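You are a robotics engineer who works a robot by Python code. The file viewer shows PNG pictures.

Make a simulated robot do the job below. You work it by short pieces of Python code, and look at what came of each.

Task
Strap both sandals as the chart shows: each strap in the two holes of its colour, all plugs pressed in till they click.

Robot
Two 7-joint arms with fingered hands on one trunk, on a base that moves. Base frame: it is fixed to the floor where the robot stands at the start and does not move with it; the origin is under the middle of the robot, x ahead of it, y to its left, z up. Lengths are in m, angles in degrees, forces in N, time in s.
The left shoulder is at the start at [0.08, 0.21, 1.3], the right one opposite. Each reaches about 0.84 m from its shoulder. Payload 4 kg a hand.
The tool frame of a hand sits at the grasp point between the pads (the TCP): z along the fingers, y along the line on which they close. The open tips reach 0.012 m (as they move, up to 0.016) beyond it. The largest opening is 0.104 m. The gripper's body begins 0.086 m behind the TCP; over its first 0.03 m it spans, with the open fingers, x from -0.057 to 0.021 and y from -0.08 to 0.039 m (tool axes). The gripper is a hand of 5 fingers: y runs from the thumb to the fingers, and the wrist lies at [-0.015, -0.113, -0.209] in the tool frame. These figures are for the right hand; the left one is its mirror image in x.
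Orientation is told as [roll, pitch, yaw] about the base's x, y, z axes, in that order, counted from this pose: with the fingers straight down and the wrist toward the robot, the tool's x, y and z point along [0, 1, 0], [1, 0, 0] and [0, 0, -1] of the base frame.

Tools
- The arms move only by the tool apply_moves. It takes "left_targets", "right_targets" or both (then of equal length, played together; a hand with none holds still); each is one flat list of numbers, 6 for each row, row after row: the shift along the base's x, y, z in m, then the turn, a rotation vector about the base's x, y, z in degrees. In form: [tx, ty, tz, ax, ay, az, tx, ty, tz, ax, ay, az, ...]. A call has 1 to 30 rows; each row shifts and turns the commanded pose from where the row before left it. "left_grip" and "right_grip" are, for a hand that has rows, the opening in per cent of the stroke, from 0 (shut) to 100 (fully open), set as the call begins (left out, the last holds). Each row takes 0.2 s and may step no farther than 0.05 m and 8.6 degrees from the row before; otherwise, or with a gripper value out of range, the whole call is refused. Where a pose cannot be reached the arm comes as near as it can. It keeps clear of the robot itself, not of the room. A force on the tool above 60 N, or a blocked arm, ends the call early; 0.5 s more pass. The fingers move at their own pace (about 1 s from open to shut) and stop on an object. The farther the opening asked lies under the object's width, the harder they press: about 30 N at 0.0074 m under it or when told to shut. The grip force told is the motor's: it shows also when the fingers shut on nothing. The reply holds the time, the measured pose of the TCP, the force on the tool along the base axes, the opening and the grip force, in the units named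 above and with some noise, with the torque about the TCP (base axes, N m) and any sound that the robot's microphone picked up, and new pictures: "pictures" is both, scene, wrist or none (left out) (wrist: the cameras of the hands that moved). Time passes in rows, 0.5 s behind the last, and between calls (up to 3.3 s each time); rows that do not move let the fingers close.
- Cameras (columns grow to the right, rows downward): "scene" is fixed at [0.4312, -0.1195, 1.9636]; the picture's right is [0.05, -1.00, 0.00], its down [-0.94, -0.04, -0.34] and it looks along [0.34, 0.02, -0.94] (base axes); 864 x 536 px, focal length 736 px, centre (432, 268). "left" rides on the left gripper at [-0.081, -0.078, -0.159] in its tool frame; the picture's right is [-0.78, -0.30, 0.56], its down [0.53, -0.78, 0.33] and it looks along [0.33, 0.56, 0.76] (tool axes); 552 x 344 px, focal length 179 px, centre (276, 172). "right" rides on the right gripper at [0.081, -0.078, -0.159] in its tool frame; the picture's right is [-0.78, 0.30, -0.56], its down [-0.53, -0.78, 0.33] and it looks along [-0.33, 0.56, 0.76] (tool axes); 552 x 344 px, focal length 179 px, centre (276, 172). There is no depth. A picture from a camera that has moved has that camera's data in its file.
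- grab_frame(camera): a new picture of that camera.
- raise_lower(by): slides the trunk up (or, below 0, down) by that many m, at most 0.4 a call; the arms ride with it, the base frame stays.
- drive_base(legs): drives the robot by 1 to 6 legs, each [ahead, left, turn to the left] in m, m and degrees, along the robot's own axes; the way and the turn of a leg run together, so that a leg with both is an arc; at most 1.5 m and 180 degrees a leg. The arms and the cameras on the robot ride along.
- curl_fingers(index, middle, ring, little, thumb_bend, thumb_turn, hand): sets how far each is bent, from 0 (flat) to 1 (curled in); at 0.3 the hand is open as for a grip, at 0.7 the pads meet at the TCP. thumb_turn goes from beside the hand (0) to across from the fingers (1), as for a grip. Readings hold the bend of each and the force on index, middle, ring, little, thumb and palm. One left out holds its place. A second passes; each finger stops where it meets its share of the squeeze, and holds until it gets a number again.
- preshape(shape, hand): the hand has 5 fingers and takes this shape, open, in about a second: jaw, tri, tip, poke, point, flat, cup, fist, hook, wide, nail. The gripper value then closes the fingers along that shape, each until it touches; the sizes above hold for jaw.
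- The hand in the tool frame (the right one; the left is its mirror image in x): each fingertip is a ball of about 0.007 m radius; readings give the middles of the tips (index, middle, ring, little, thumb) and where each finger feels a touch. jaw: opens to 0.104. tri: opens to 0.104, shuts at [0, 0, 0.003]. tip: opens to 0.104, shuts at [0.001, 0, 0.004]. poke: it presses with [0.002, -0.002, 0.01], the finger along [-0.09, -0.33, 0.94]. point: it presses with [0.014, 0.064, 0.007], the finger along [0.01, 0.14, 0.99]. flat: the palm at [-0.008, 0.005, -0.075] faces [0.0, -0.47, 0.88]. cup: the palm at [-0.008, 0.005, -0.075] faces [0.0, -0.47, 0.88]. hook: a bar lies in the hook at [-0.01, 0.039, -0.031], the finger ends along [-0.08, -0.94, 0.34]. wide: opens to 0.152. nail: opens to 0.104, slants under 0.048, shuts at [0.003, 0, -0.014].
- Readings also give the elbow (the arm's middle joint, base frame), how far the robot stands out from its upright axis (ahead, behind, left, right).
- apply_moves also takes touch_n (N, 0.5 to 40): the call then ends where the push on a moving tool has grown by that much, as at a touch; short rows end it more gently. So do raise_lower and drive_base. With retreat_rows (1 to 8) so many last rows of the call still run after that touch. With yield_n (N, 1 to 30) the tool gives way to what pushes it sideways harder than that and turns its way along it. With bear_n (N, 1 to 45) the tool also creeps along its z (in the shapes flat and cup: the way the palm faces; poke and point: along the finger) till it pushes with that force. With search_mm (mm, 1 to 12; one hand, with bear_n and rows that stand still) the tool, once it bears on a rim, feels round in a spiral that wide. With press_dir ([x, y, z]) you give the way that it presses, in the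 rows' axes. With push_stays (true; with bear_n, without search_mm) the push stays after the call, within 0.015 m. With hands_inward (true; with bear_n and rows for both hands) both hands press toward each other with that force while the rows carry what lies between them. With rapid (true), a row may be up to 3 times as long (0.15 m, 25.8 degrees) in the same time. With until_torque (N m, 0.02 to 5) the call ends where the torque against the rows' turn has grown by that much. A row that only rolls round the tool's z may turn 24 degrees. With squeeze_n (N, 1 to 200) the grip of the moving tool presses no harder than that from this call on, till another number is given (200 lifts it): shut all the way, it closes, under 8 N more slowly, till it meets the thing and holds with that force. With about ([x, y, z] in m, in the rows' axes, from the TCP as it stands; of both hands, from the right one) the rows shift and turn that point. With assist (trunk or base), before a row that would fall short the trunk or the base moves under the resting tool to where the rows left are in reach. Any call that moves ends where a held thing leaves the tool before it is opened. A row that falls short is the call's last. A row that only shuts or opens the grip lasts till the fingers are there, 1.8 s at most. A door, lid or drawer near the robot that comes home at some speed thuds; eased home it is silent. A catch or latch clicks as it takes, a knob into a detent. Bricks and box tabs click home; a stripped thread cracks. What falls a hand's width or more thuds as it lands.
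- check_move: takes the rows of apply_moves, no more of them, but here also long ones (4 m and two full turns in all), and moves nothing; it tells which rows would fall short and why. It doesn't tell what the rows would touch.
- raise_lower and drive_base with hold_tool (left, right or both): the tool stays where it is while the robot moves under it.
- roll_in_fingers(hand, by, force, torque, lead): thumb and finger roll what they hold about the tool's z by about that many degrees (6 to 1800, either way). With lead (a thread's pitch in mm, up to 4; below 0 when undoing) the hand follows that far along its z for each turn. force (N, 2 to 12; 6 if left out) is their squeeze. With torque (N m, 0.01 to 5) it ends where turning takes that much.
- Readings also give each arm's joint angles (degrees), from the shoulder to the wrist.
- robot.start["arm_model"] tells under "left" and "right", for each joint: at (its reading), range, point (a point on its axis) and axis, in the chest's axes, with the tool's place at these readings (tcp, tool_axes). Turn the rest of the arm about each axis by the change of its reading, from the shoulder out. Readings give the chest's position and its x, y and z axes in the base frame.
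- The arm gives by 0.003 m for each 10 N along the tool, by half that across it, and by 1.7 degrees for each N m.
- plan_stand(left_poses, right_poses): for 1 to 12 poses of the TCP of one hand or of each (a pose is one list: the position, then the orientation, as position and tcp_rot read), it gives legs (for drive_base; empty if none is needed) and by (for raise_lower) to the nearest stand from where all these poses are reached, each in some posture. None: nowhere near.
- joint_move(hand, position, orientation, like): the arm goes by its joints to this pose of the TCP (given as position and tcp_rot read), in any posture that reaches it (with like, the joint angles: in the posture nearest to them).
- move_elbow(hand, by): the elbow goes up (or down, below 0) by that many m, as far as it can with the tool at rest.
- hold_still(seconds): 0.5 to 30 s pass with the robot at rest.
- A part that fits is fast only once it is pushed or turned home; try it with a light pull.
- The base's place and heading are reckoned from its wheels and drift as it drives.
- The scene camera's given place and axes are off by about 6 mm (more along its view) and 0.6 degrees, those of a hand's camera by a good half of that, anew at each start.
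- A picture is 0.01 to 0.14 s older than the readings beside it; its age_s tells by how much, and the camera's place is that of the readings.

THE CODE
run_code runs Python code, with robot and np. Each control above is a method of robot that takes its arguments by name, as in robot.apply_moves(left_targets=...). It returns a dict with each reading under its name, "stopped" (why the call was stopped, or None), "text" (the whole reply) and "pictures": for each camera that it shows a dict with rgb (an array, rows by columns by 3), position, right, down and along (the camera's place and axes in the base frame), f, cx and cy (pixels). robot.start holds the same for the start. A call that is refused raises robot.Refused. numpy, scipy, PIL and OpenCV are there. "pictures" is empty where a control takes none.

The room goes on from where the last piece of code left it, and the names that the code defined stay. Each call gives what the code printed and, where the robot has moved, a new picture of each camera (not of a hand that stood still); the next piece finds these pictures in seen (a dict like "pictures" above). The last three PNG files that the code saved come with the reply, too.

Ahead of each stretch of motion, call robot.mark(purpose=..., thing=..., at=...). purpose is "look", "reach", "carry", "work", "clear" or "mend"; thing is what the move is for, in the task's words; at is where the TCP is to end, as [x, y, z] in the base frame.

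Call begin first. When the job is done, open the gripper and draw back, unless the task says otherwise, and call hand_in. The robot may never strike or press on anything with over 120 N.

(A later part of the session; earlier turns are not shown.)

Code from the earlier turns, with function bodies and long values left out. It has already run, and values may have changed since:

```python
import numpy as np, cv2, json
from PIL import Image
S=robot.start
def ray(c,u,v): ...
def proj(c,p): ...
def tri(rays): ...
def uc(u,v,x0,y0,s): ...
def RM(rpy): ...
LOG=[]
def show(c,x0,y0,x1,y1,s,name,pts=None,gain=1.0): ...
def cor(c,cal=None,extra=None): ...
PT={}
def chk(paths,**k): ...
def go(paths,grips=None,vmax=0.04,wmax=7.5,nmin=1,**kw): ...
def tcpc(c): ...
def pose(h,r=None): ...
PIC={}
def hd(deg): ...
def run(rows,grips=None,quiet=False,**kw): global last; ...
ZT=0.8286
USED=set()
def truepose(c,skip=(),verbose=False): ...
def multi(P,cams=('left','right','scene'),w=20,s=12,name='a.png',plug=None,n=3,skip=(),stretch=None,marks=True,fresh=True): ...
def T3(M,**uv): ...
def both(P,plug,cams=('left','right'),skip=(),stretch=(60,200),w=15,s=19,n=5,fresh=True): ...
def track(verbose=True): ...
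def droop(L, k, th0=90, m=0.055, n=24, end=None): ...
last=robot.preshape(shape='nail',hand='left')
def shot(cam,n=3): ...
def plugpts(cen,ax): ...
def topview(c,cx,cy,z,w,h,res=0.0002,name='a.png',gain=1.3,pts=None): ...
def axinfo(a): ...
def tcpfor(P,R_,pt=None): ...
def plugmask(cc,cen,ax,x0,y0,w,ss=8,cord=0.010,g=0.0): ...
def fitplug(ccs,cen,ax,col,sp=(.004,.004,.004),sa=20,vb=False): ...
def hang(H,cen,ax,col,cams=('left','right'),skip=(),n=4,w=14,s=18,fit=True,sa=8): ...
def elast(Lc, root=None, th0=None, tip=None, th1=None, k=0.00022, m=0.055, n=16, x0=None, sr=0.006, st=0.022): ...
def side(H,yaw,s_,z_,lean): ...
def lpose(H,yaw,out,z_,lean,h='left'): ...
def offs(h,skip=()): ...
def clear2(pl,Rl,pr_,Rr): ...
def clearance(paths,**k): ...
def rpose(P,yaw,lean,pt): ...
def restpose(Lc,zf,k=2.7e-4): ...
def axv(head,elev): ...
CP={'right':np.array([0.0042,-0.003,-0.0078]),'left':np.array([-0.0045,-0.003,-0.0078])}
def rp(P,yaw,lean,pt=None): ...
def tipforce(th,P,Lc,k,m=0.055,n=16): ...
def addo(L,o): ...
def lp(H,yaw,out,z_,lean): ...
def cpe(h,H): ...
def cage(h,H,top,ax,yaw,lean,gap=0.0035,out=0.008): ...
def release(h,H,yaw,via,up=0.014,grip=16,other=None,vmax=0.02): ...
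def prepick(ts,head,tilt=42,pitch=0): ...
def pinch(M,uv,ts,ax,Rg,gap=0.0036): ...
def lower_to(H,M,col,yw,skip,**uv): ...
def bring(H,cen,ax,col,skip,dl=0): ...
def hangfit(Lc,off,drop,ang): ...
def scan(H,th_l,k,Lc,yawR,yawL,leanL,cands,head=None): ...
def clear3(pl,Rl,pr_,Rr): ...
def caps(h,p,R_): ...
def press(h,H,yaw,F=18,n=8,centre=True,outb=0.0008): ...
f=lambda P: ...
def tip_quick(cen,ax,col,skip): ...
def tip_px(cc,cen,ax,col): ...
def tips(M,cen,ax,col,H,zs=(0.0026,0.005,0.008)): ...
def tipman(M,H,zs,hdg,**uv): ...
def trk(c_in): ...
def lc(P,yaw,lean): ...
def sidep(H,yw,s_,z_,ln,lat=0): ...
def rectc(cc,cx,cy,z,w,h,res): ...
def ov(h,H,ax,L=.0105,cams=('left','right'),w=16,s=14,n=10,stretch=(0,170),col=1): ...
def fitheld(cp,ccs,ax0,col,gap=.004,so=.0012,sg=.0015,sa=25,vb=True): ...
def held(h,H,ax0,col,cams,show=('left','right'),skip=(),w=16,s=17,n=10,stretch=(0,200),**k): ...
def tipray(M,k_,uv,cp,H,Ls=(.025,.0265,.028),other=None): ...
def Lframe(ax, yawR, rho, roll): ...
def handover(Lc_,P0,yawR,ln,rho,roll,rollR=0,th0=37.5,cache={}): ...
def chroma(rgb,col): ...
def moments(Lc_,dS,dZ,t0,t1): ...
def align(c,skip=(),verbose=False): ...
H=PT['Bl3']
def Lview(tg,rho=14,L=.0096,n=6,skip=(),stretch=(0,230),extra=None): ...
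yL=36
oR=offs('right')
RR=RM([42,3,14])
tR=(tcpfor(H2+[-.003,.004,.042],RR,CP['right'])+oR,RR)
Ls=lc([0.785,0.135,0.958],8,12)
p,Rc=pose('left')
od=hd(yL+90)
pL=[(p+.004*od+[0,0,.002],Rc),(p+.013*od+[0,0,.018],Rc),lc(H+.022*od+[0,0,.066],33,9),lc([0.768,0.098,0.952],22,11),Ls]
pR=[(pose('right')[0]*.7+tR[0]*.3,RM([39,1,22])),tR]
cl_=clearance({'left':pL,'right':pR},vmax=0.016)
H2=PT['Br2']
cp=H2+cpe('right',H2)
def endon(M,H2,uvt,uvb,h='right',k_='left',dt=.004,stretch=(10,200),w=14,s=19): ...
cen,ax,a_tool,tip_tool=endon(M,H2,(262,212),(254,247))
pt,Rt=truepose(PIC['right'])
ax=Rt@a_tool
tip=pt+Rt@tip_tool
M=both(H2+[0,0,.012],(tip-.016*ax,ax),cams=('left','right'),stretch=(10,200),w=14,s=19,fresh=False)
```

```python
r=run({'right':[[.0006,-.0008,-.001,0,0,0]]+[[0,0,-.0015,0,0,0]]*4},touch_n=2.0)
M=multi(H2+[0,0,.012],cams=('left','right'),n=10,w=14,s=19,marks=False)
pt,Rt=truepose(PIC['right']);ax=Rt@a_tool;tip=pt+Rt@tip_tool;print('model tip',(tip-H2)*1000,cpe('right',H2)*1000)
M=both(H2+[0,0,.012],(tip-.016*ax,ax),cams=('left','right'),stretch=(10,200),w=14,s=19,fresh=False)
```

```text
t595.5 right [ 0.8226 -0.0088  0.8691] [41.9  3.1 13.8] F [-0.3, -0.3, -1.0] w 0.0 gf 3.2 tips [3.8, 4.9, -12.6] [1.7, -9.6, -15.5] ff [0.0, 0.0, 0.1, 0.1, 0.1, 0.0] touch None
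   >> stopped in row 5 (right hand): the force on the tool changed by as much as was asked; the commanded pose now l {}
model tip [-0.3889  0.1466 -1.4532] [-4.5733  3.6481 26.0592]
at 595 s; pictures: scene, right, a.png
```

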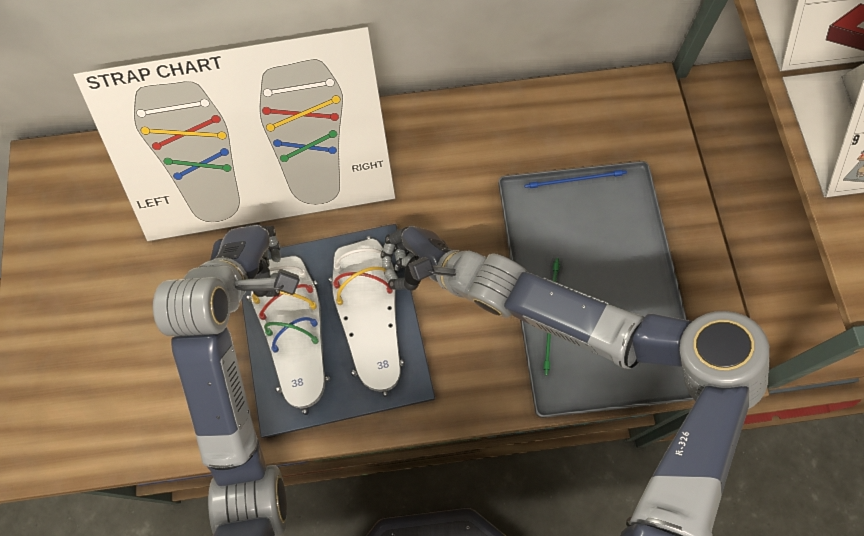

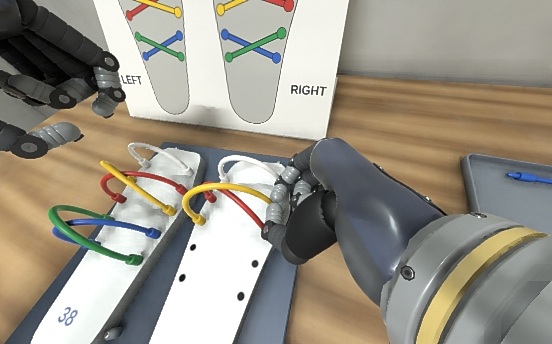

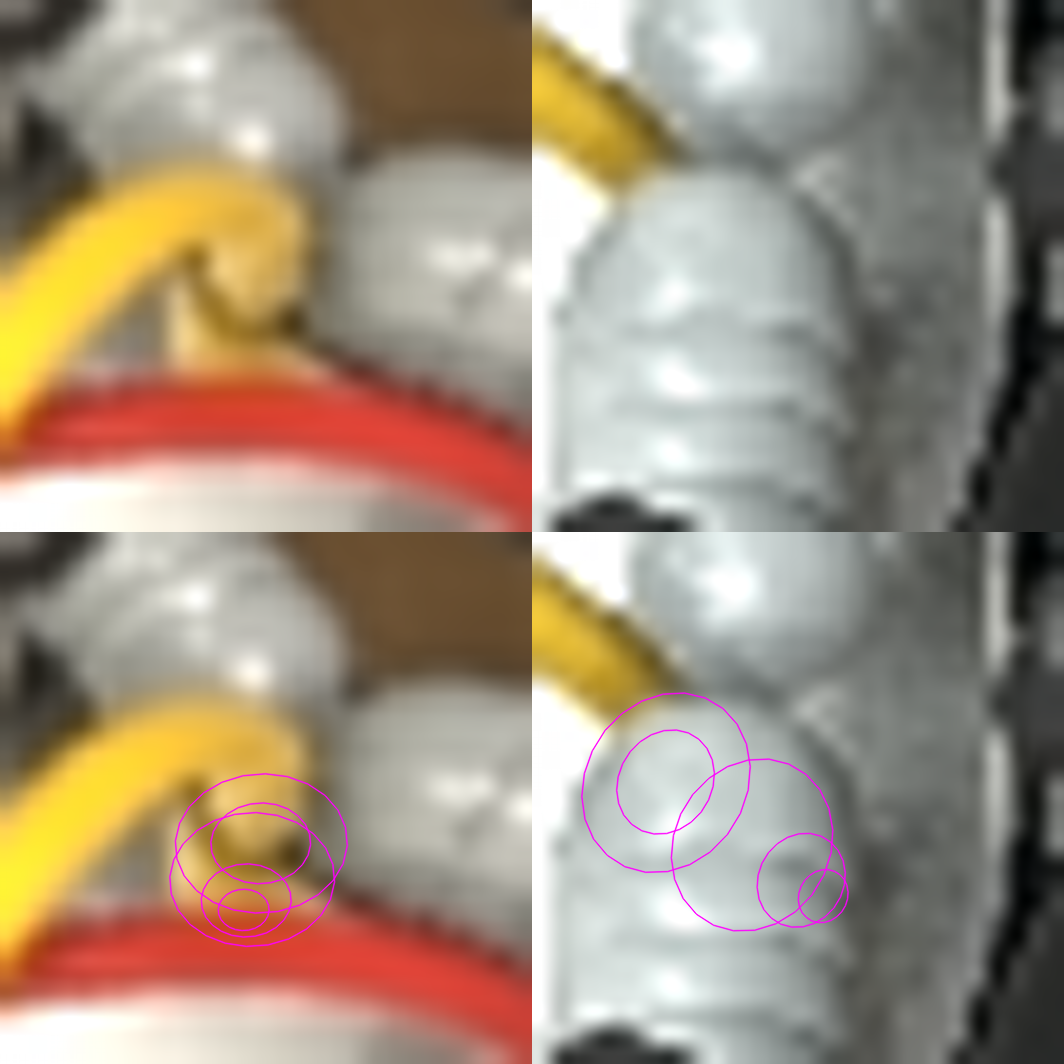

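```python
oR=offs('right');y2=9
w1=RM([36,2,13]);w2=RM([23,1,11])
pR=addo([(tcpfor(H2+[-.0027,.0008,.0248],w1,CP['right']),w1),(tcpfor(H2+[-.001,-.0018,.0246],w2,CP['right']),w2),rp(H2+[-.0007,-.0024,.0243],y2,8)],oR)
cl_=clearance({'right':pR},vmax=0.004,wmax=5);print(cl_);assert cl_.min()>.015
robot.mark(purpose='work',thing='yellow strap: second plug, stand upright and press in',at=pR[-1][0].tolist())
r=go({'right':pR},vmax=0.004,wmax=5)
M=multi(H2+[0,0,.012],cams=('left','right'),n=10,w=14,s=19,marks=False);print(cpe('right',H2)*1000,last['right_ft_torque'])
M=both(H2+[0,0,.012],(H2+[0,0,.012],axv(0,-90)),stretch=(10,200),w=14,s=19,fresh=False)
```

```text
[0.137 0.132 0.119 0.105 0.092 0.081 0.071 0.063 0.061]
t597.5 right [ 0.8284 -0.018   0.8682] [ 8.2 -0.1  8.7] F [-0.2, 0.4, 2.7] w 0.0 gf 3.3 tips [3.8, 4.9, -12.6] [1.8, -9.3, -15.4] ff [0.0, 0.0, 0.0, 0.1, 0.0, 0.1] touch None
[-0.9574  0.3224 25.8205] [0.02, 0.0, -0.01]
at 598 s; pictures: scene, right, a.png
```

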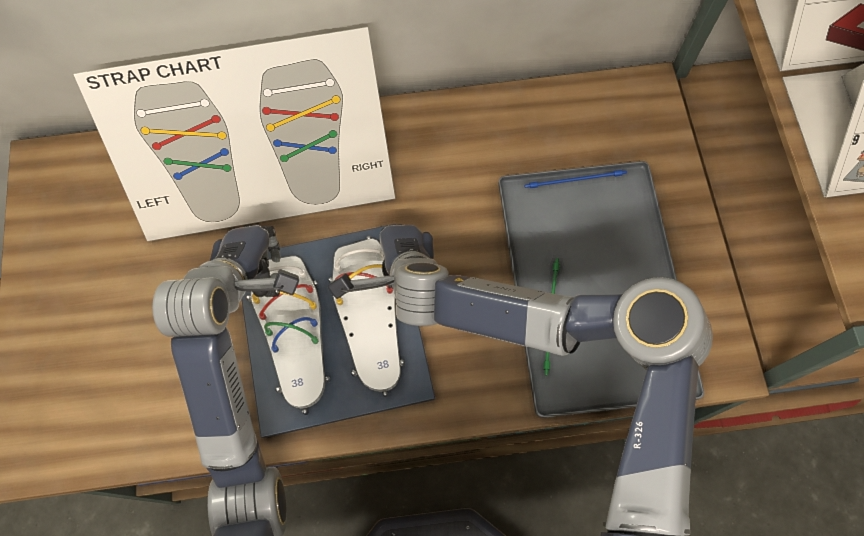

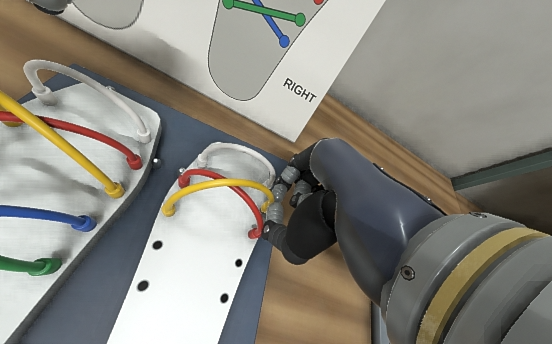

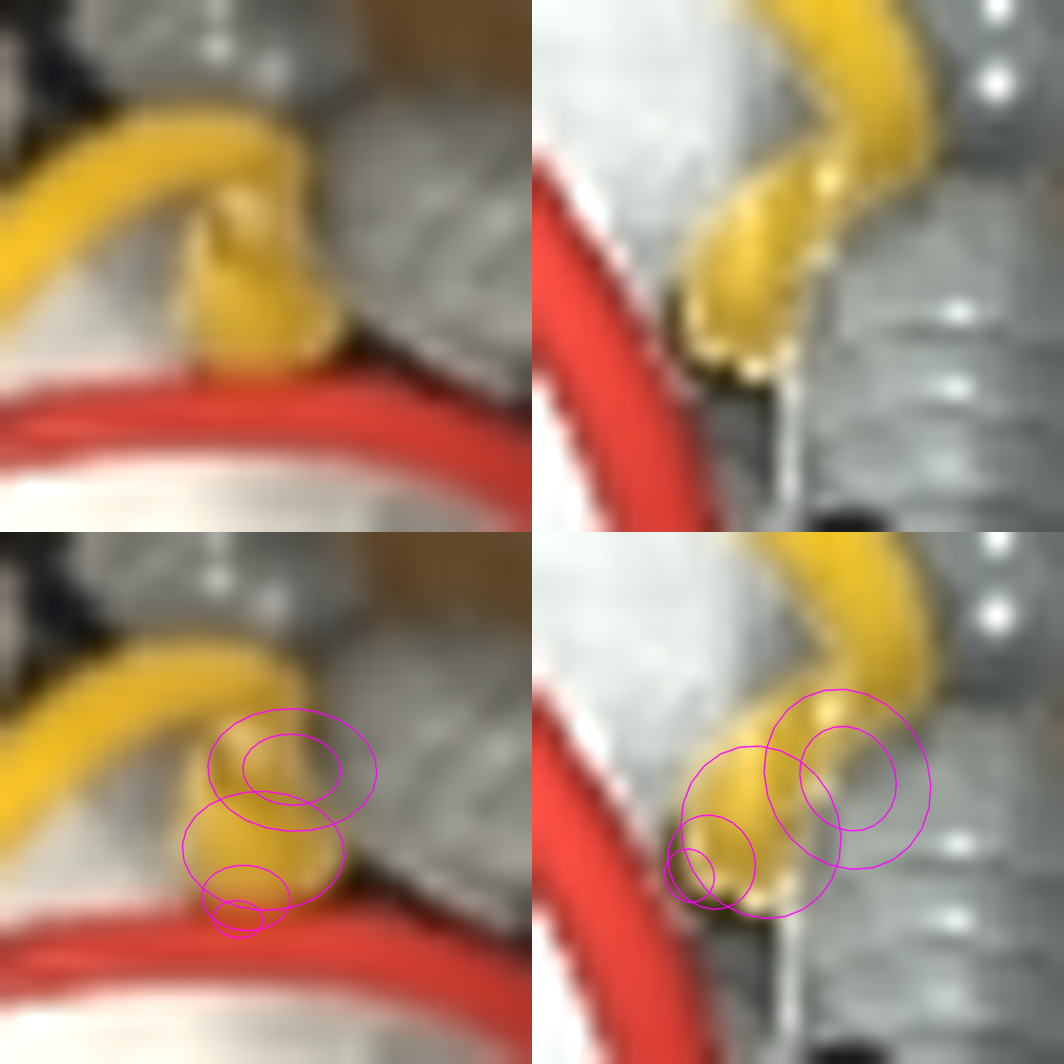

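```python
qt,e=T3(M,left=(268,232),right=(822,222));print((qt-H2)*1000,e)
d=-(qt-H2)*1.0;d[2]=-.0003
assert np.linalg.norm(d)<.004
r=run({'right':[np.r_[d/2,0,0,0]]*2},quiet=True)
r=run({'right':[[0]*6]*8},bear_n=19,press_dir=[0,0,-1]);print(cpe('right',H2)*1000,last['right_contact_force'],last['right_ft_torque'])
c,_=shot('scene',12);cs=cor(c);TV=topview(c,1.02,-0.33,ZT+.001,0.24,0.10,res=0.0002,gain=1.3)
```

```text
[-1.2119  2.7157 21.8741] [0.0004, 0.0004]
t600.0 right [ 0.8291 -0.0196  0.8565] [ 8.1 -0.4  8.9] F [-0.71, 0.3, 10.24] w 0.0026 gf 3.2 tips [4.6, 5.3, -14.9] [2.6, -9.1, -17.1] ff [0.1, 0.1, 0.1, 0.0, 0.0, 0.1] touch None
   >>  {'heard': 'snap'}
[ 0.4747 -0.831  13.586 ] [-1.5, -0.5, 17.1] [0.09, 0.07, 0.02]
at 600 s; pictures: scene, right, a.png
```

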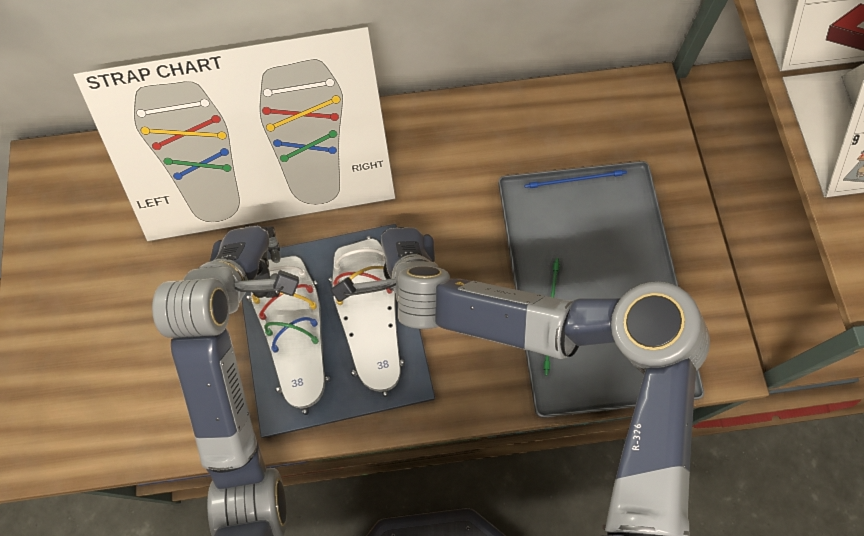

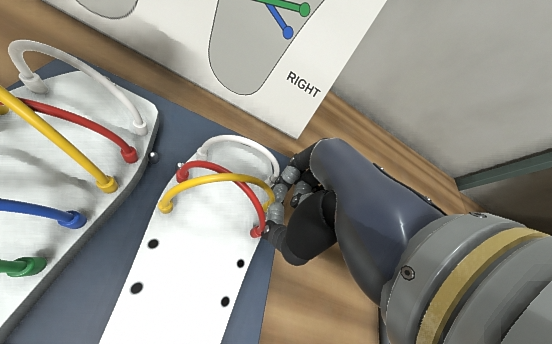

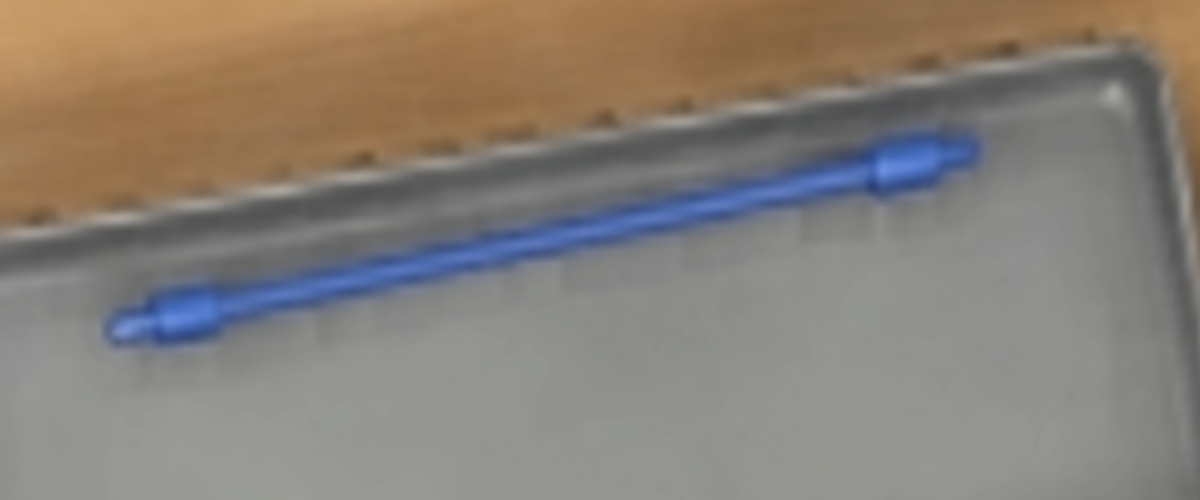

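```python
USED.add('Br2') if isinstance(USED,set) else USED.append('Br2')
tsR=TV(876,171);tsL=TV(222,308);ub=(tsR-tsL)/np.linalg.norm(tsR-tsL);nb=hd(np.degrees(np.arctan2(ub[1],ub[0]))+90);print(tsR,tsL,axinfo(ub),axinfo(nb))
rk=tsR-.042*ub;Rk=RM([-30,0,12]);idx=np.array([.004,.036,.002])
pk=rk+.0065*nb+[0,0,.030]-Rk@idx
via=[rp([0.86,-0.11,0.91],10,0),rp([0.94,-0.24,0.915],11,-16),(pk+[-.012,0.015,.022],Rk),(pk,Rk)]
pl=release('right',H2,y2,via,up=0.012)
chk({'right':pl})
robot.mark(purpose='clear',thing='yellow strap plug (right sandal)',at=pl[1][0].tolist())
r=go({'right':pl[:2]+[rp([0.845,-0.07,0.90],10,4)]},grips={'right':15},vmax=0.02)
robot.mark(purpose='reach',thing='blue strap (rake it off the rim)',at=pk.tolist())
r=go({'right':via[1:]},grips={'right':56})
print(last['right_fingertips'])
track()
c,_=shot('right',6);PIC['right']=c;Image.fromarray(np.clip(c['rgb']*1.3,0,255).astype(np.uint8)).resize((1380,860),Image.BICUBIC).save('right.png')
```

```text
[ 1.0358 -0.3852  0.8296] [ 1.0084 -0.2544  0.8296] heading -78 elev 0 heading 12 elev 0
pull: cord point-H [-0.8 -1.5 17.5] F [-0.2, 1.4, 3.3]
right 11 rows; model err 0.0001 q end [ 31.  71. -81.  48.  29. -56.  19.] elbow [ 0.61 -0.44  1.08]
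every row is in reach
right fingertips at the last pose, as now bent (base frame): [[1.002, -0.342, 0.871], [0.992, -0.335, 0.913], [0.992, -0.347, 0.927], [0.992, -0.354, 0.938], [0.988, -0.347, 0.875]]
t602.6 right [ 0.8478 -0.0716  0.8909] [ 4.3 -0.  10.4] F [0.4, 0.0, 0.5] w 0.0154 gf 0.1 tips [3.5, 14.9, -12.9] [2.2, -15.9, -15.1] ff [0.0, 0.0, 0.1, 0.0, 0.0, 0.0] touch None
t605.8 right [ 1.003  -0.3567  0.8627] [-30.1  -0.   11.8] F [0.1, 0.3, 0.7] w 0.0583 gf 0.0 tips [-0.4, 35.4, -5.8] [0.3, -37.2, -7.2] ff [0.1, 0.0, 0.0, 0.0, 0.1, 0.0] touch None
[[-0.0004, 0.0354, -0.0058], [-0.0086, -0.0043, -0.046], [-0.0235, -0.0075, -0.0562], [-0.0365, -0.0085, -0.0622], [0.0003, -0.0372, -0.0072]]
A not seen
B 4 holes; shift [-0.7  1.6] turn 0.93;
at 606 s; pictures: scene, right, right.png
```

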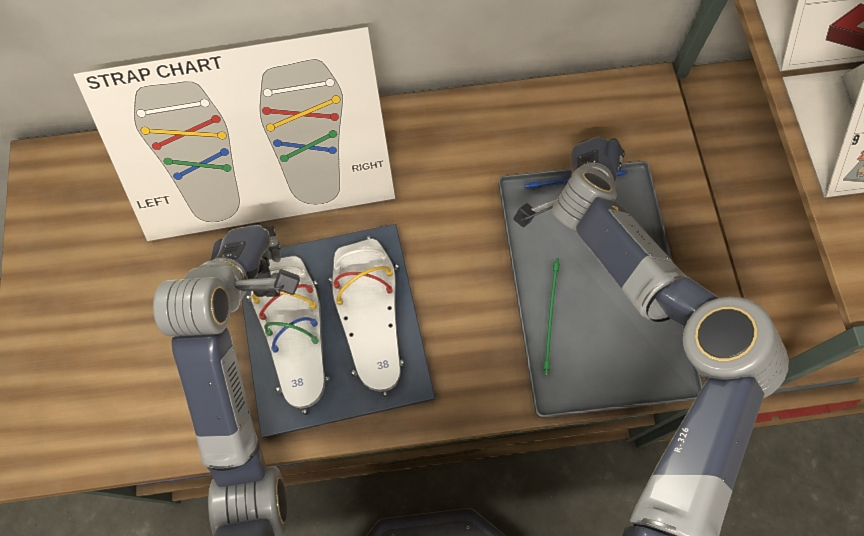

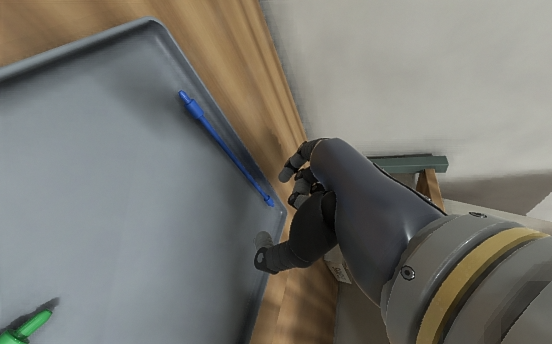

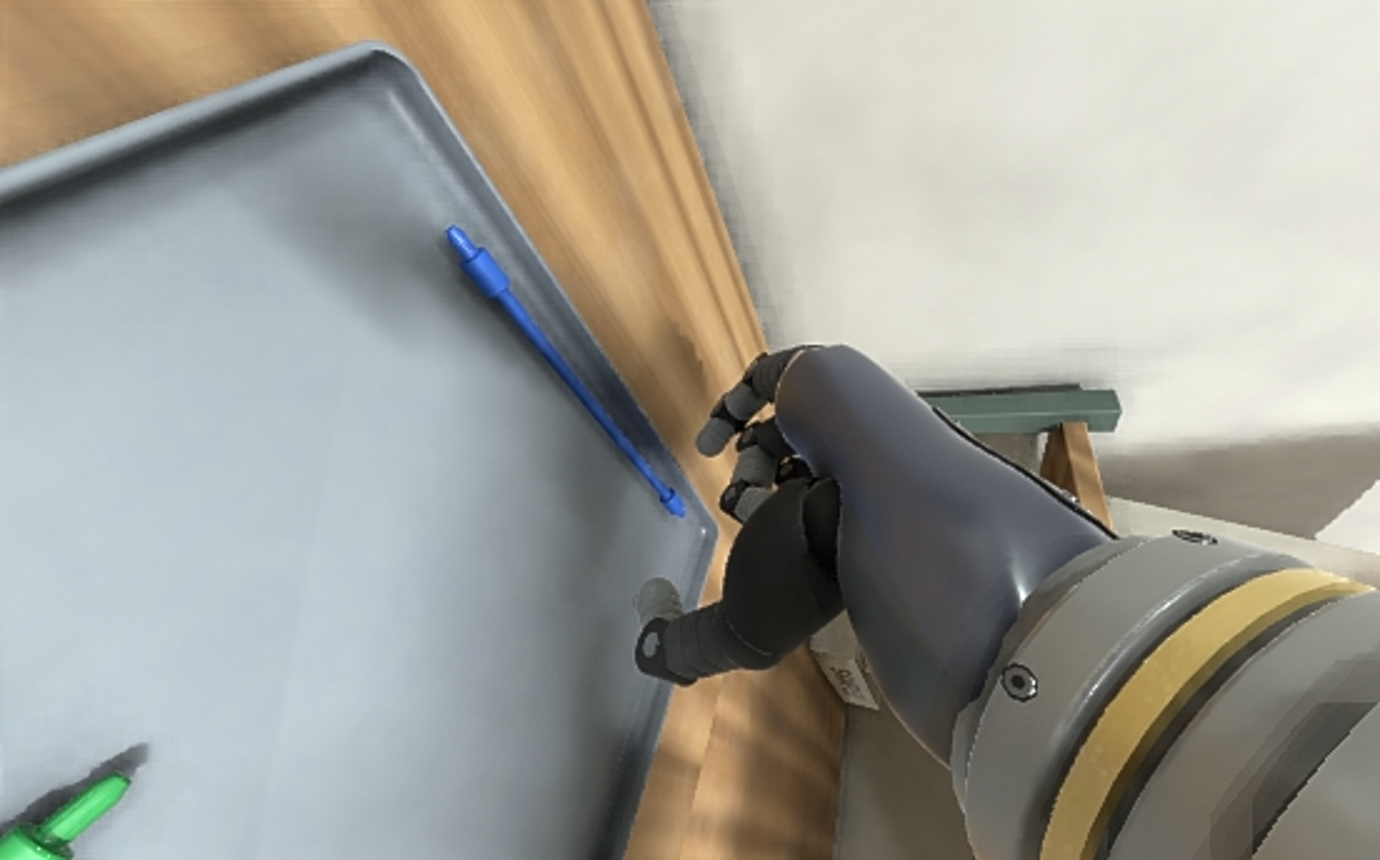

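```python
cr=cor(PIC['right'])
# collar faces in the right camera
qL,e=tri([ray(cr,501/2.5,291/2.5),ray(cs,*proj(cs,tsL))]);qR,e2=tri([ray(cr,667/2.5,495/2.5),ray(cs,*proj(cs,tsR))]);print(qL,e,qR,e2)
# rim: outer top edge seen from the right camera, at about the rake place and to the left; bright line in the scene top view
def planeline(cc,u1,u2):
    o,d1=ray(cc,*u1);o,d2=ray(cc,*u2);n=np.cross(d1,d2);return n/np.linalg.norm(n),o
n1,o1=planeline(cr,(440/2.5,108/2.5),(690/2.5,480/2.5))
n2,o2=planeline(cs,proj(cs,TV(200,203)),proj(cs,TV(900,80)))
for s_ in (0.03,0.09):
    q0=qR-s_*ub;A=np.array([n1,n2,ub]);x=np.linalg.solve(A,[n1@o1,n2@o2,ub@q0]);print('rim top edge rel. cord: across',((x-q0)@nb*1000).round(1),'up',((x-q0)[2]*1000).round(1))
im=show(dict(PIC['right'],rgb=np.clip(PIC['right']['rgb']*1.5,0,255)),160,60,320,230,6,'a.png')
pt,Rt=pose('right');ft=np.array(last['right_fingertips']);print((pt+Rt@ft[0]-(qR-.042*ub))@np.array([ub,nb,[0,0,1]]).T*1000,(pt+Rt@ft[4]-(qR-.042*ub))@np.array([ub,nb,[0,0,1]]).T*1000)
```

```text
[ 1.0069 -0.2536  0.8328] [0.0004, 0.0004] [ 1.0379 -0.3853  0.8275] [0.001, 0.001]
rim top edge rel. cord: across 11.1 up 12.1
rim top edge rel. cord: across 13.4 up 11.5
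[ 4.2899  7.1558 40.3828] [  2.9381 -65.4438  41.2108]
at 606 s; pictures: a.png
```

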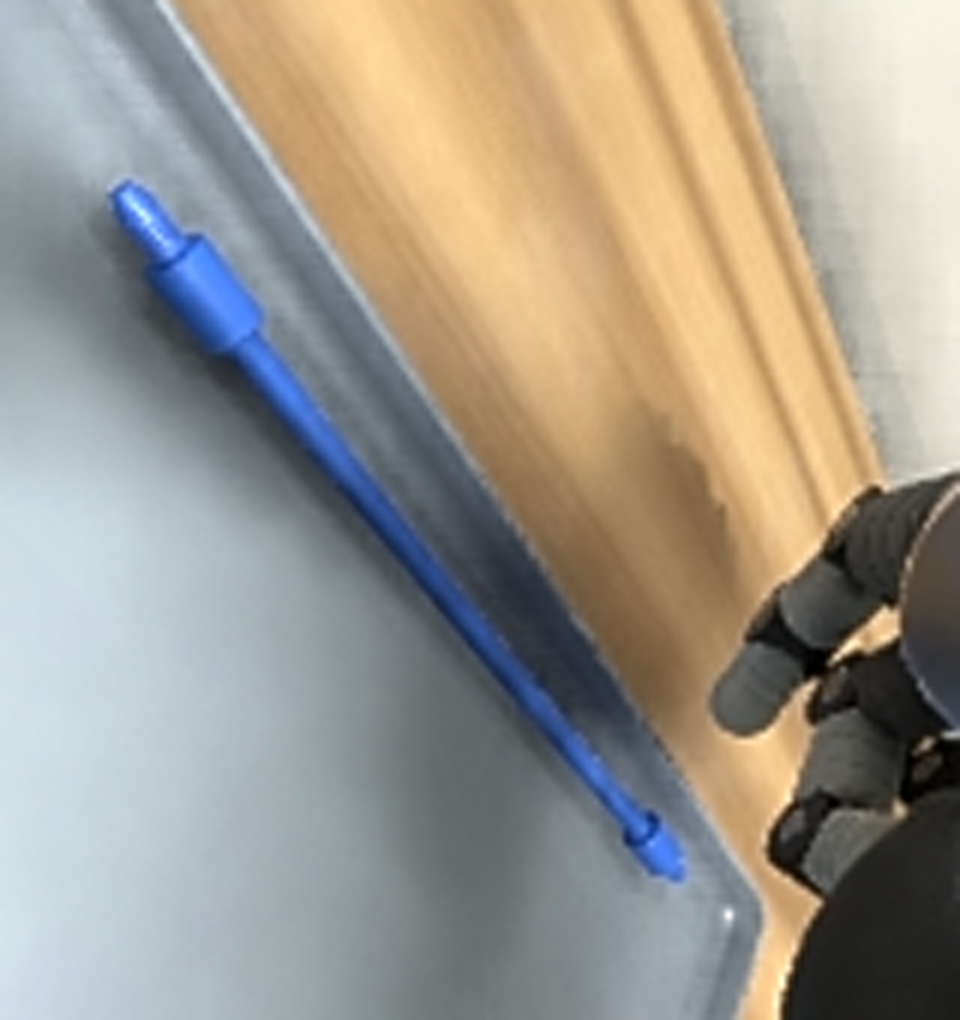

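```python
def intool(cc,pt,Rt,uv,x=0.0):
    o,d=ray(cc,*uv);o=Rt.T@(o-pt);d=Rt.T@d;t=(x-o[0])/d[0];return o+t*d
pt,Rt=tcpc(PIC['right'])
for nm,uv,x in (('tip',(742,706),-.0004),('dip',(780,640),0),('pip',(850,555),0.001)):
    print(nm,(intool(cr,pt,Rt,(160+uv[0]/6,60+uv[1]/6),x)*1000).round(1))
print(last['right_bend'])
for l in LOG[:12]+LOG[-3:]:print(l['right_shape'],l['right_gripper_width'],l['right_bend'],l['right_fingertips'][0],l['right_fingertips'][4])
print(S.get('right_bend'),S.get('right_fingertips'))
```

```text
tip [-0.4 35.9 -4.1]
dip [  0.   48.8 -11.1]
pip [  1.   60.5 -28.6]
[0.52, 0.93, 0.95, 0.96, 0.38, 1.0]
tip 0.0234 [0.61, 0.93, 0.95, 0.96, 0.61, 1.0] [-0.0002, 0.0179, 0.0043] [-0.0002, -0.0193, 0.0028]
tip 0.0125 [0.63, 0.93, 0.95, 0.96, 0.64, 1.0] [-0.0005, 0.0135, 0.0036] [-0.0001, -0.0145, 0.0031]
tip 0.0162 [0.63, 0.93, 0.95, 0.96, 0.64, 1.0] [0.0003, 0.0151, 0.005] [-0.0001, -0.0164, 0.0033]
tip 0.0043 [0.67, 0.93, 0.96, 0.97, 0.68, 1.0] [0.0017, 0.0095, 0.0039] [-0.0005, -0.0089, 0.0028]
tip 0.018 [0.63, 0.93, 0.95, 0.96, 0.63, 1.0] [-0.0004, 0.0156, 0.0042] [0.0002, -0.0182, 0.0029]
tip 0.0187 [0.63, 0.93, 0.95, 0.96, 0.63, 1.0] [-0.0004, 0.0156, 0.0042] [-0.001, -0.0188, 0.0032]
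tip 0.0023 [0.68, 0.99, 1.0, 1.0, 0.68, 1.0] [0.0021, 0.0078, 0.0039] [-0.0008, -0.012, 0.0024]
tip 0.0001 [0.7, 0.93, 0.95, 0.96, 0.7, 1.0] [0.0017, 0.0038, 0.0035] [0.0002, -0.005, 0.0037]
nail 0.0207 [0.72, 0.93, 0.95, 0.96, 0.5, 1.0] [0.0029, 0.0169, -0.0137] [0.0024, -0.0192, -0.0148]
nail 0.02 [0.72, 0.93, 0.95, 0.96, 0.5, 1.0] [0.0029, 0.0169, -0.0137] [0.0024, -0.0173, -0.0143]
nail 0.0194 [0.72, 0.93, 0.95, 0.96, 0.5, 1.0] [0.0029, 0.0169, -0.0137] [0.0024, -0.0173, -0.0143]
nail 0.0195 [0.72, 0.93, 0.95, 0.96, 0.5, 1.0] [0.0029, 0.0169, -0.0137] [0.0024, -0.0175, -0.0147]
nail 0.0003 [0.76, 0.98, 0.99, 1.0, 0.5, 1.0] [0.005, 0.0047, -0.0139] [0.002, -0.0097, -0.0164]
nail 0.0154 [0.73, 0.93, 0.95, 0.96, 0.5, 1.0] [0.0035, 0.0149, -0.0129] [0.0022, -0.0159, -0.0151]
nail 0.0583 [0.52, 0.93, 0.95, 0.96, 0.38, 1.0] [-0.0004, 0.0354, -0.0058] [0.0003, -0.0372, -0.0072]
[0.3, 0.3, 0.3, 0.3, 0.3, 0.97] [[0.0056, 0.0578, 0.0029], [-0.011, 0.0587, 0.0042], [-0.0281, 0.0594, -0.0007], [-0.0431, 0.057, -0.0188], [0.0004, -0.0592, 0.0015]]
at 606 s; pictures: none, as the robot has not moved
```

```python
qR=tsR.copy();qR[2]=ZT;B3=np.array([ub,nb,[0,0,1]])
idx=np.array([.0056,.058,.003]);Rk=RM([-25,0,12])
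rk=qR-.088*ub
pk=rk+.0058*nb+[0,0,.024]-Rk@idx
r=go({'right':[(pk,Rk)]},grips={'right':100},vmax=0.012,nmin=5)
def fing(ref):
    c,_=shot('right',5);PIC['right']=c;pt,Rt=tcpc(c);ft=np.array(last['right_fingertips']);pm=np.array(last['right_position'])
    print('index',(B3@(pt+Rt@ft[0]-ref)*1000).round(1),'(by reading',(B3@(pm+Rt@ft[0]-ref)*1000).round(1),') thumb',(B3@(pt+Rt@ft[4]-ref)*1000).round(1))
    cc=cor(c);im=show(dict(c,rgb=np.clip(c['rgb']*1.6,0,255)),190,100,330,240,7,None)
    for P_ in [qR-s*ub for s in (0,.044,.088,.133)]+[pt+Rt@ft[0]]:
        u=(proj(cc,P_)-[190,100])*7;cv2.drawMarker(im,(int(u[0]),int(u[1])),(255,0,255),cv2.MARKER_CROSS,11,1)
    Image.fromarray(im).save('a.png');return cc,pt,Rt,ft
cc,pt,Rt,ft=fing(rk)
```

```text
t607.4 right [ 0.9658 -0.3127  0.8584] [-25.4  -0.2  11.7] F [0.6, 0.2, 0.1] w 0.1041 gf 0.0 tips [-0.1, 58.6, 1.7] [0.1, -58.8, 1.8] ff [0.1, 0.0, 0.0, 0.1, 0.0, 0.0] touch None
index [ 3.6  4.9 28.5] (by reading [ 2.7  4.8 29.6] ) thumb [   3.3 -112.5   28. ]
at 607 s; pictures: scene, right, a.png
```

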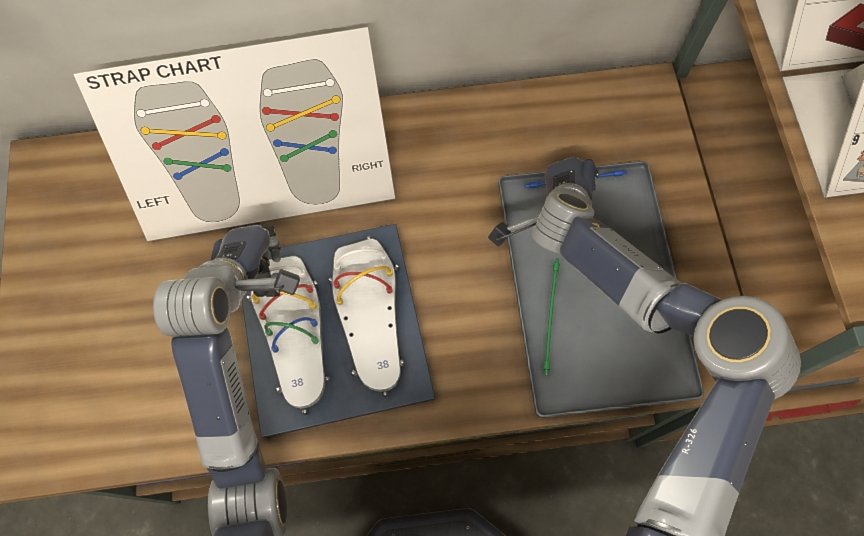

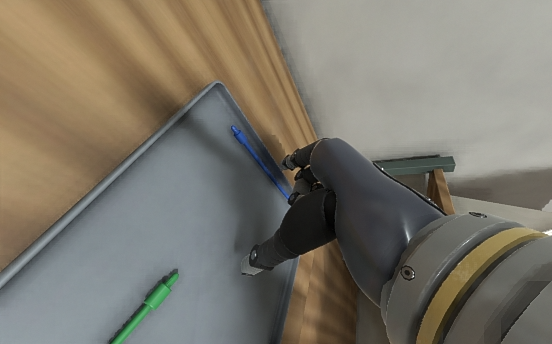

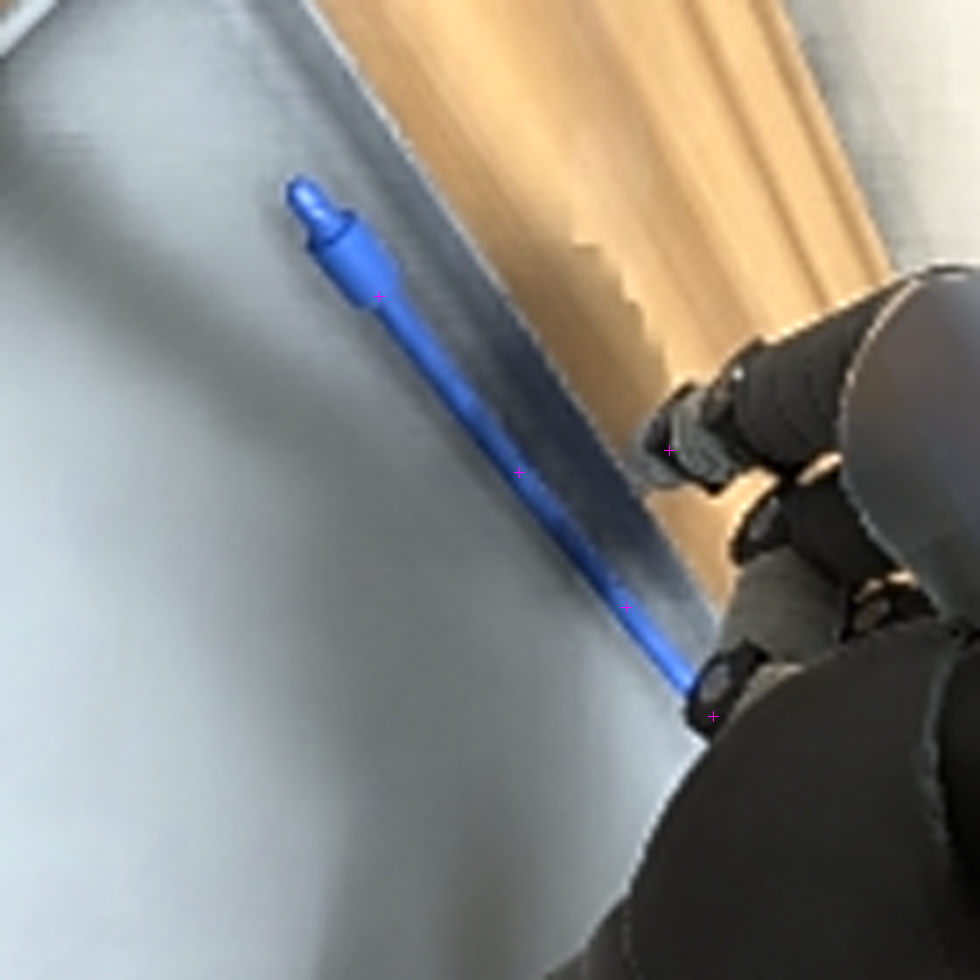

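```python
Rk=RM([-25,1.5,12]);fi=ft[0].copy()
at=lambda al,ac,up:(rk+al*ub+ac*nb+[0,0,up]-Rk@fi,Rk)
robot.mark(purpose='work',thing='blue strap (rake it off the rim)',at=at(.025,-.03,.004)[0].tolist())
r=go({'right':[at(.003,.006,.016),at(.003,.006,.009),at(.003,.0045,.0045)]},vmax=0.005,touch_n=2.0)
cc,pt,Rt,ft=fing(rk);print(last['right_contact_force'],last['right_finger forces'])
```

```text
t609.5 right [ 0.9658 -0.3105  0.839 ] [-24.7   1.2  12.4] F [0.4, 0.8, 1.4] w 0.1041 gf 0.2 tips [-0.1, 58.6, 1.7] [0.1, -58.8, 1.8] ff [0.0, 0.0, 0.0, 0.0, 0.1, 0.1] touch None
   >> stopped in row 6 (right hand): the force on the tool changed by as much as was asked; the commanded pose now l {}
index [0.8 5.4 7.7] (by reading [2.1 2.9 5.6] ) thumb [   1.7 -112.     9.9]
[0.4, 0.8, 1.4] [0.0, 0.0, 0.0, 0.0, 0.1, 0.1]
at 610 s; pictures: scene, right, a.png
```

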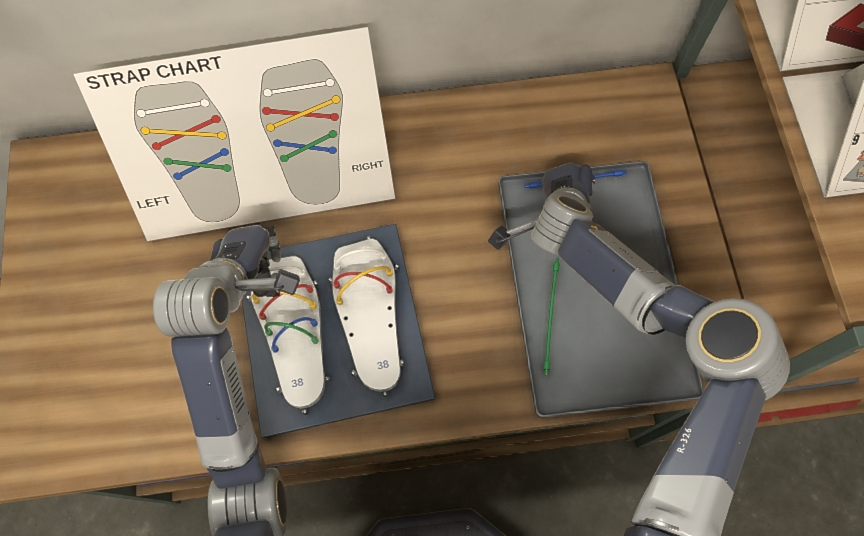

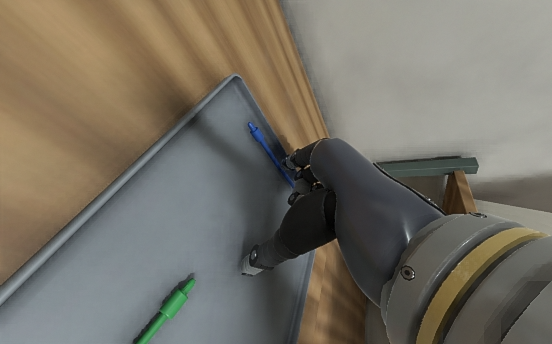

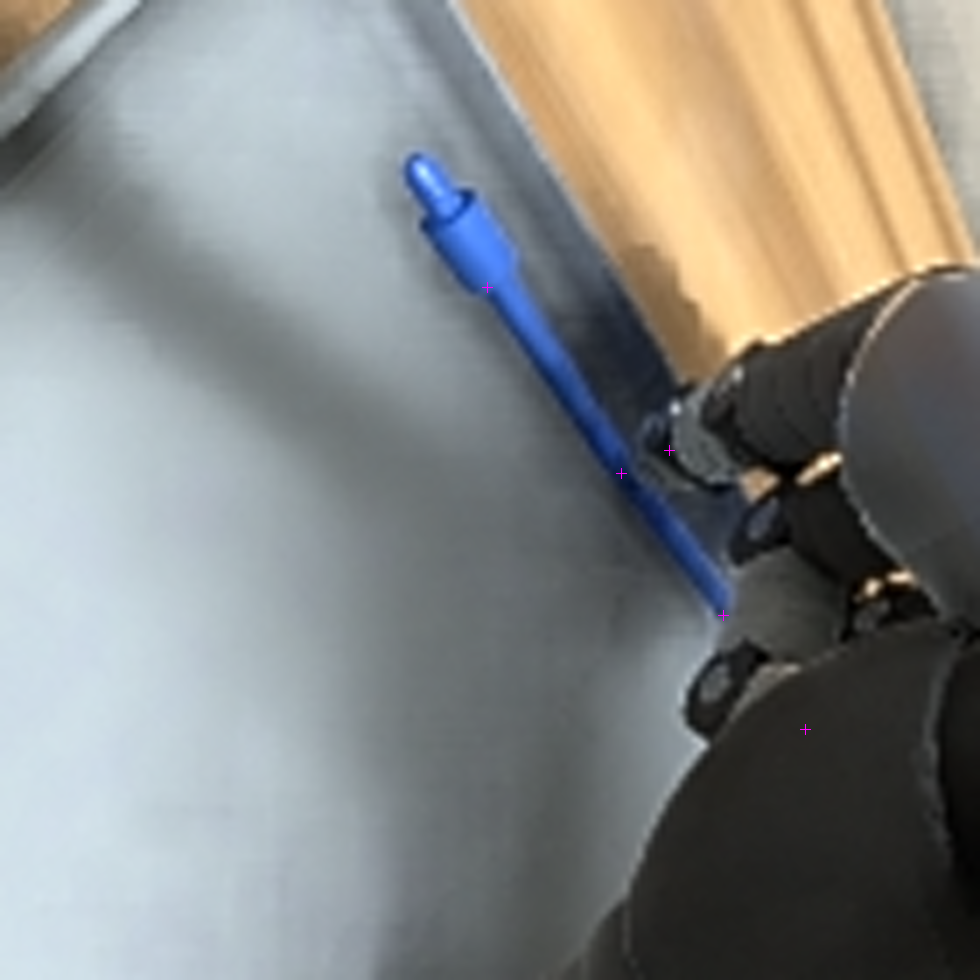

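```python
r=run({'right':[np.r_[-.002*nb+[0,0,-.0003],0,0,0]]*4},touch_n=6)
cc,pt,Rt,ft=fing(rk);print(last['right_contact_force'],last['right_finger forces'])
```

```text
t610.6 right [ 0.9592 -0.3136  0.8366] [-24.6   1.2  12.3] F [1.6, 0.2, 4.1] w 0.1024 gf 0.0 tips [0.5, 57.6, 2.0] [0.1, -58.8, 1.8] ff [0.0, 0.0, 0.0, 0.1, 0.0, 0.0] touch None
index [ 1.  -3.6  5.8] (by reading [ 1.3 -4.6  6.4] ) thumb [   2.2 -119.9    8.7]
[1.6, 0.2, 4.1] [0.0, 0.0, 0.0, 0.1, 0.0, 0.0]
at 612 s; pictures: scene, right, a.png
```

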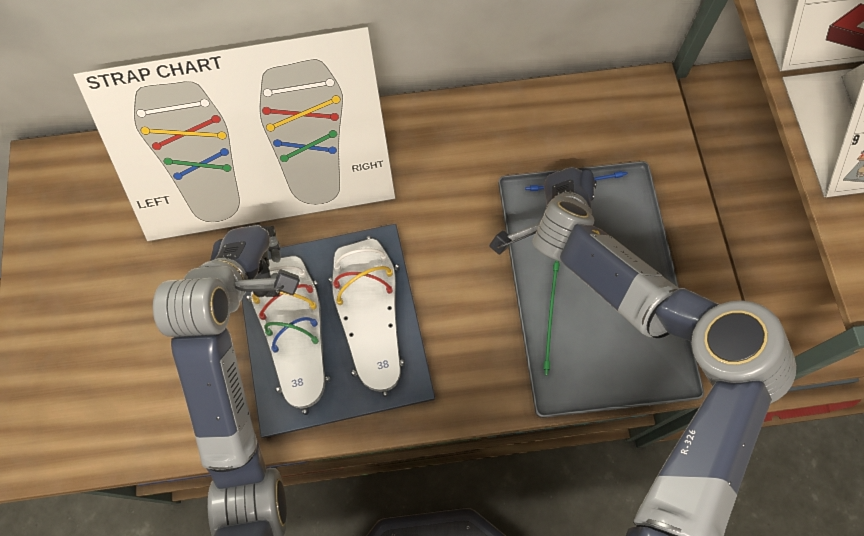

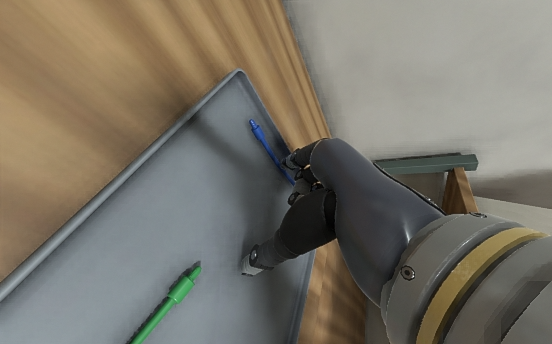

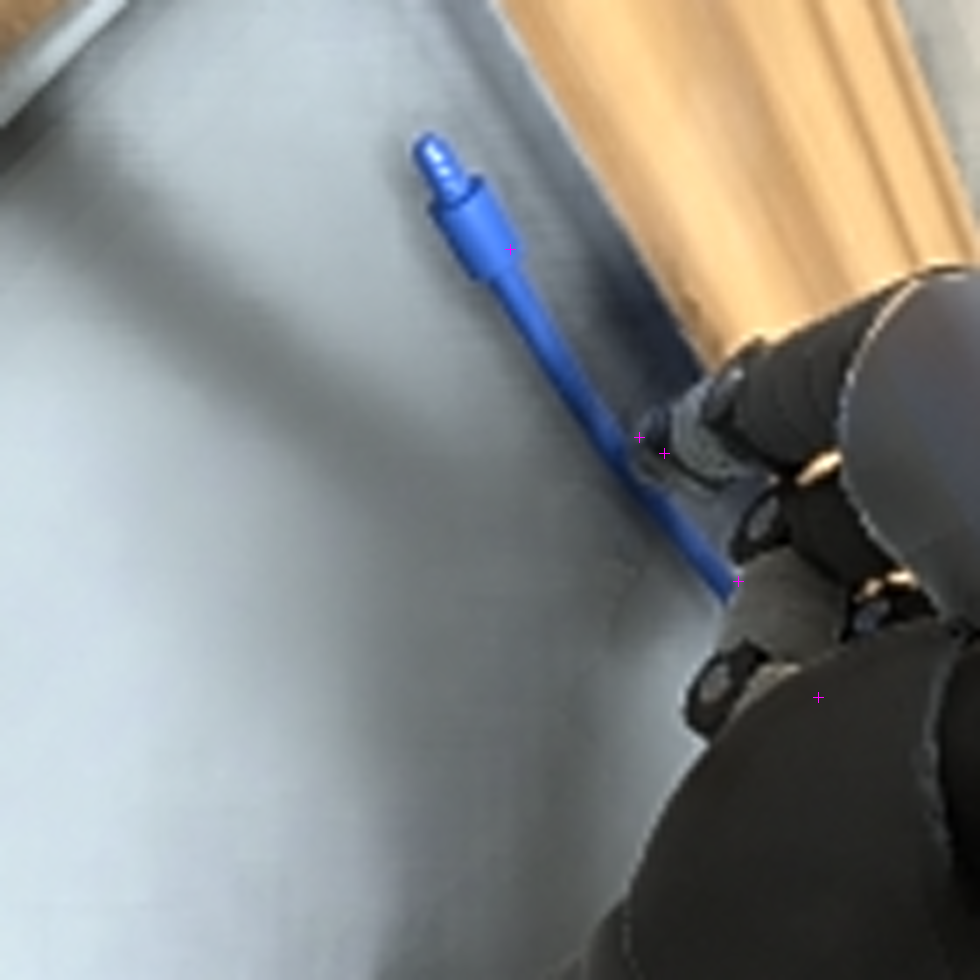

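```python
rows=[np.r_[0,0,.003,0,0,0],np.r_[.002*nb+[0,0,.003],0,0,0],np.r_[.005*nb+[0,0,.0005],0,0,0],np.r_[.003*nb+[0,0,-.002],0,0,0],np.r_[0,0,-.003,0,0,0],np.r_[0,0,-.002,0,0,0]]
r=run({'right':rows},touch_n=3)
cc,pt,Rt,ft=fing(rk);print(last['right_contact_force'],last['right_finger forces'])
```

```text
t613.4 right [ 0.9659 -0.312   0.8348] [-24.5   1.7  12.3] F [0.1, 0.1, 0.3] w 0.1019 gf 0.0 tips [-0.3, 57.4, 2.7] [0.1, -58.8, 1.8] ff [0.3, 0.2, 0.1, 0.0, 0.0, 0.0] touch None
index [3.  3.8 2.2] (by reading [2.8 3.9 2.4] ) thumb [   3.1 -112.3    6.3]
[0.1, 0.1, 0.3] [0.3, 0.2, 0.1, 0.0, 0.0, 0.0]
at 614 s; pictures: scene, right, a.png
```

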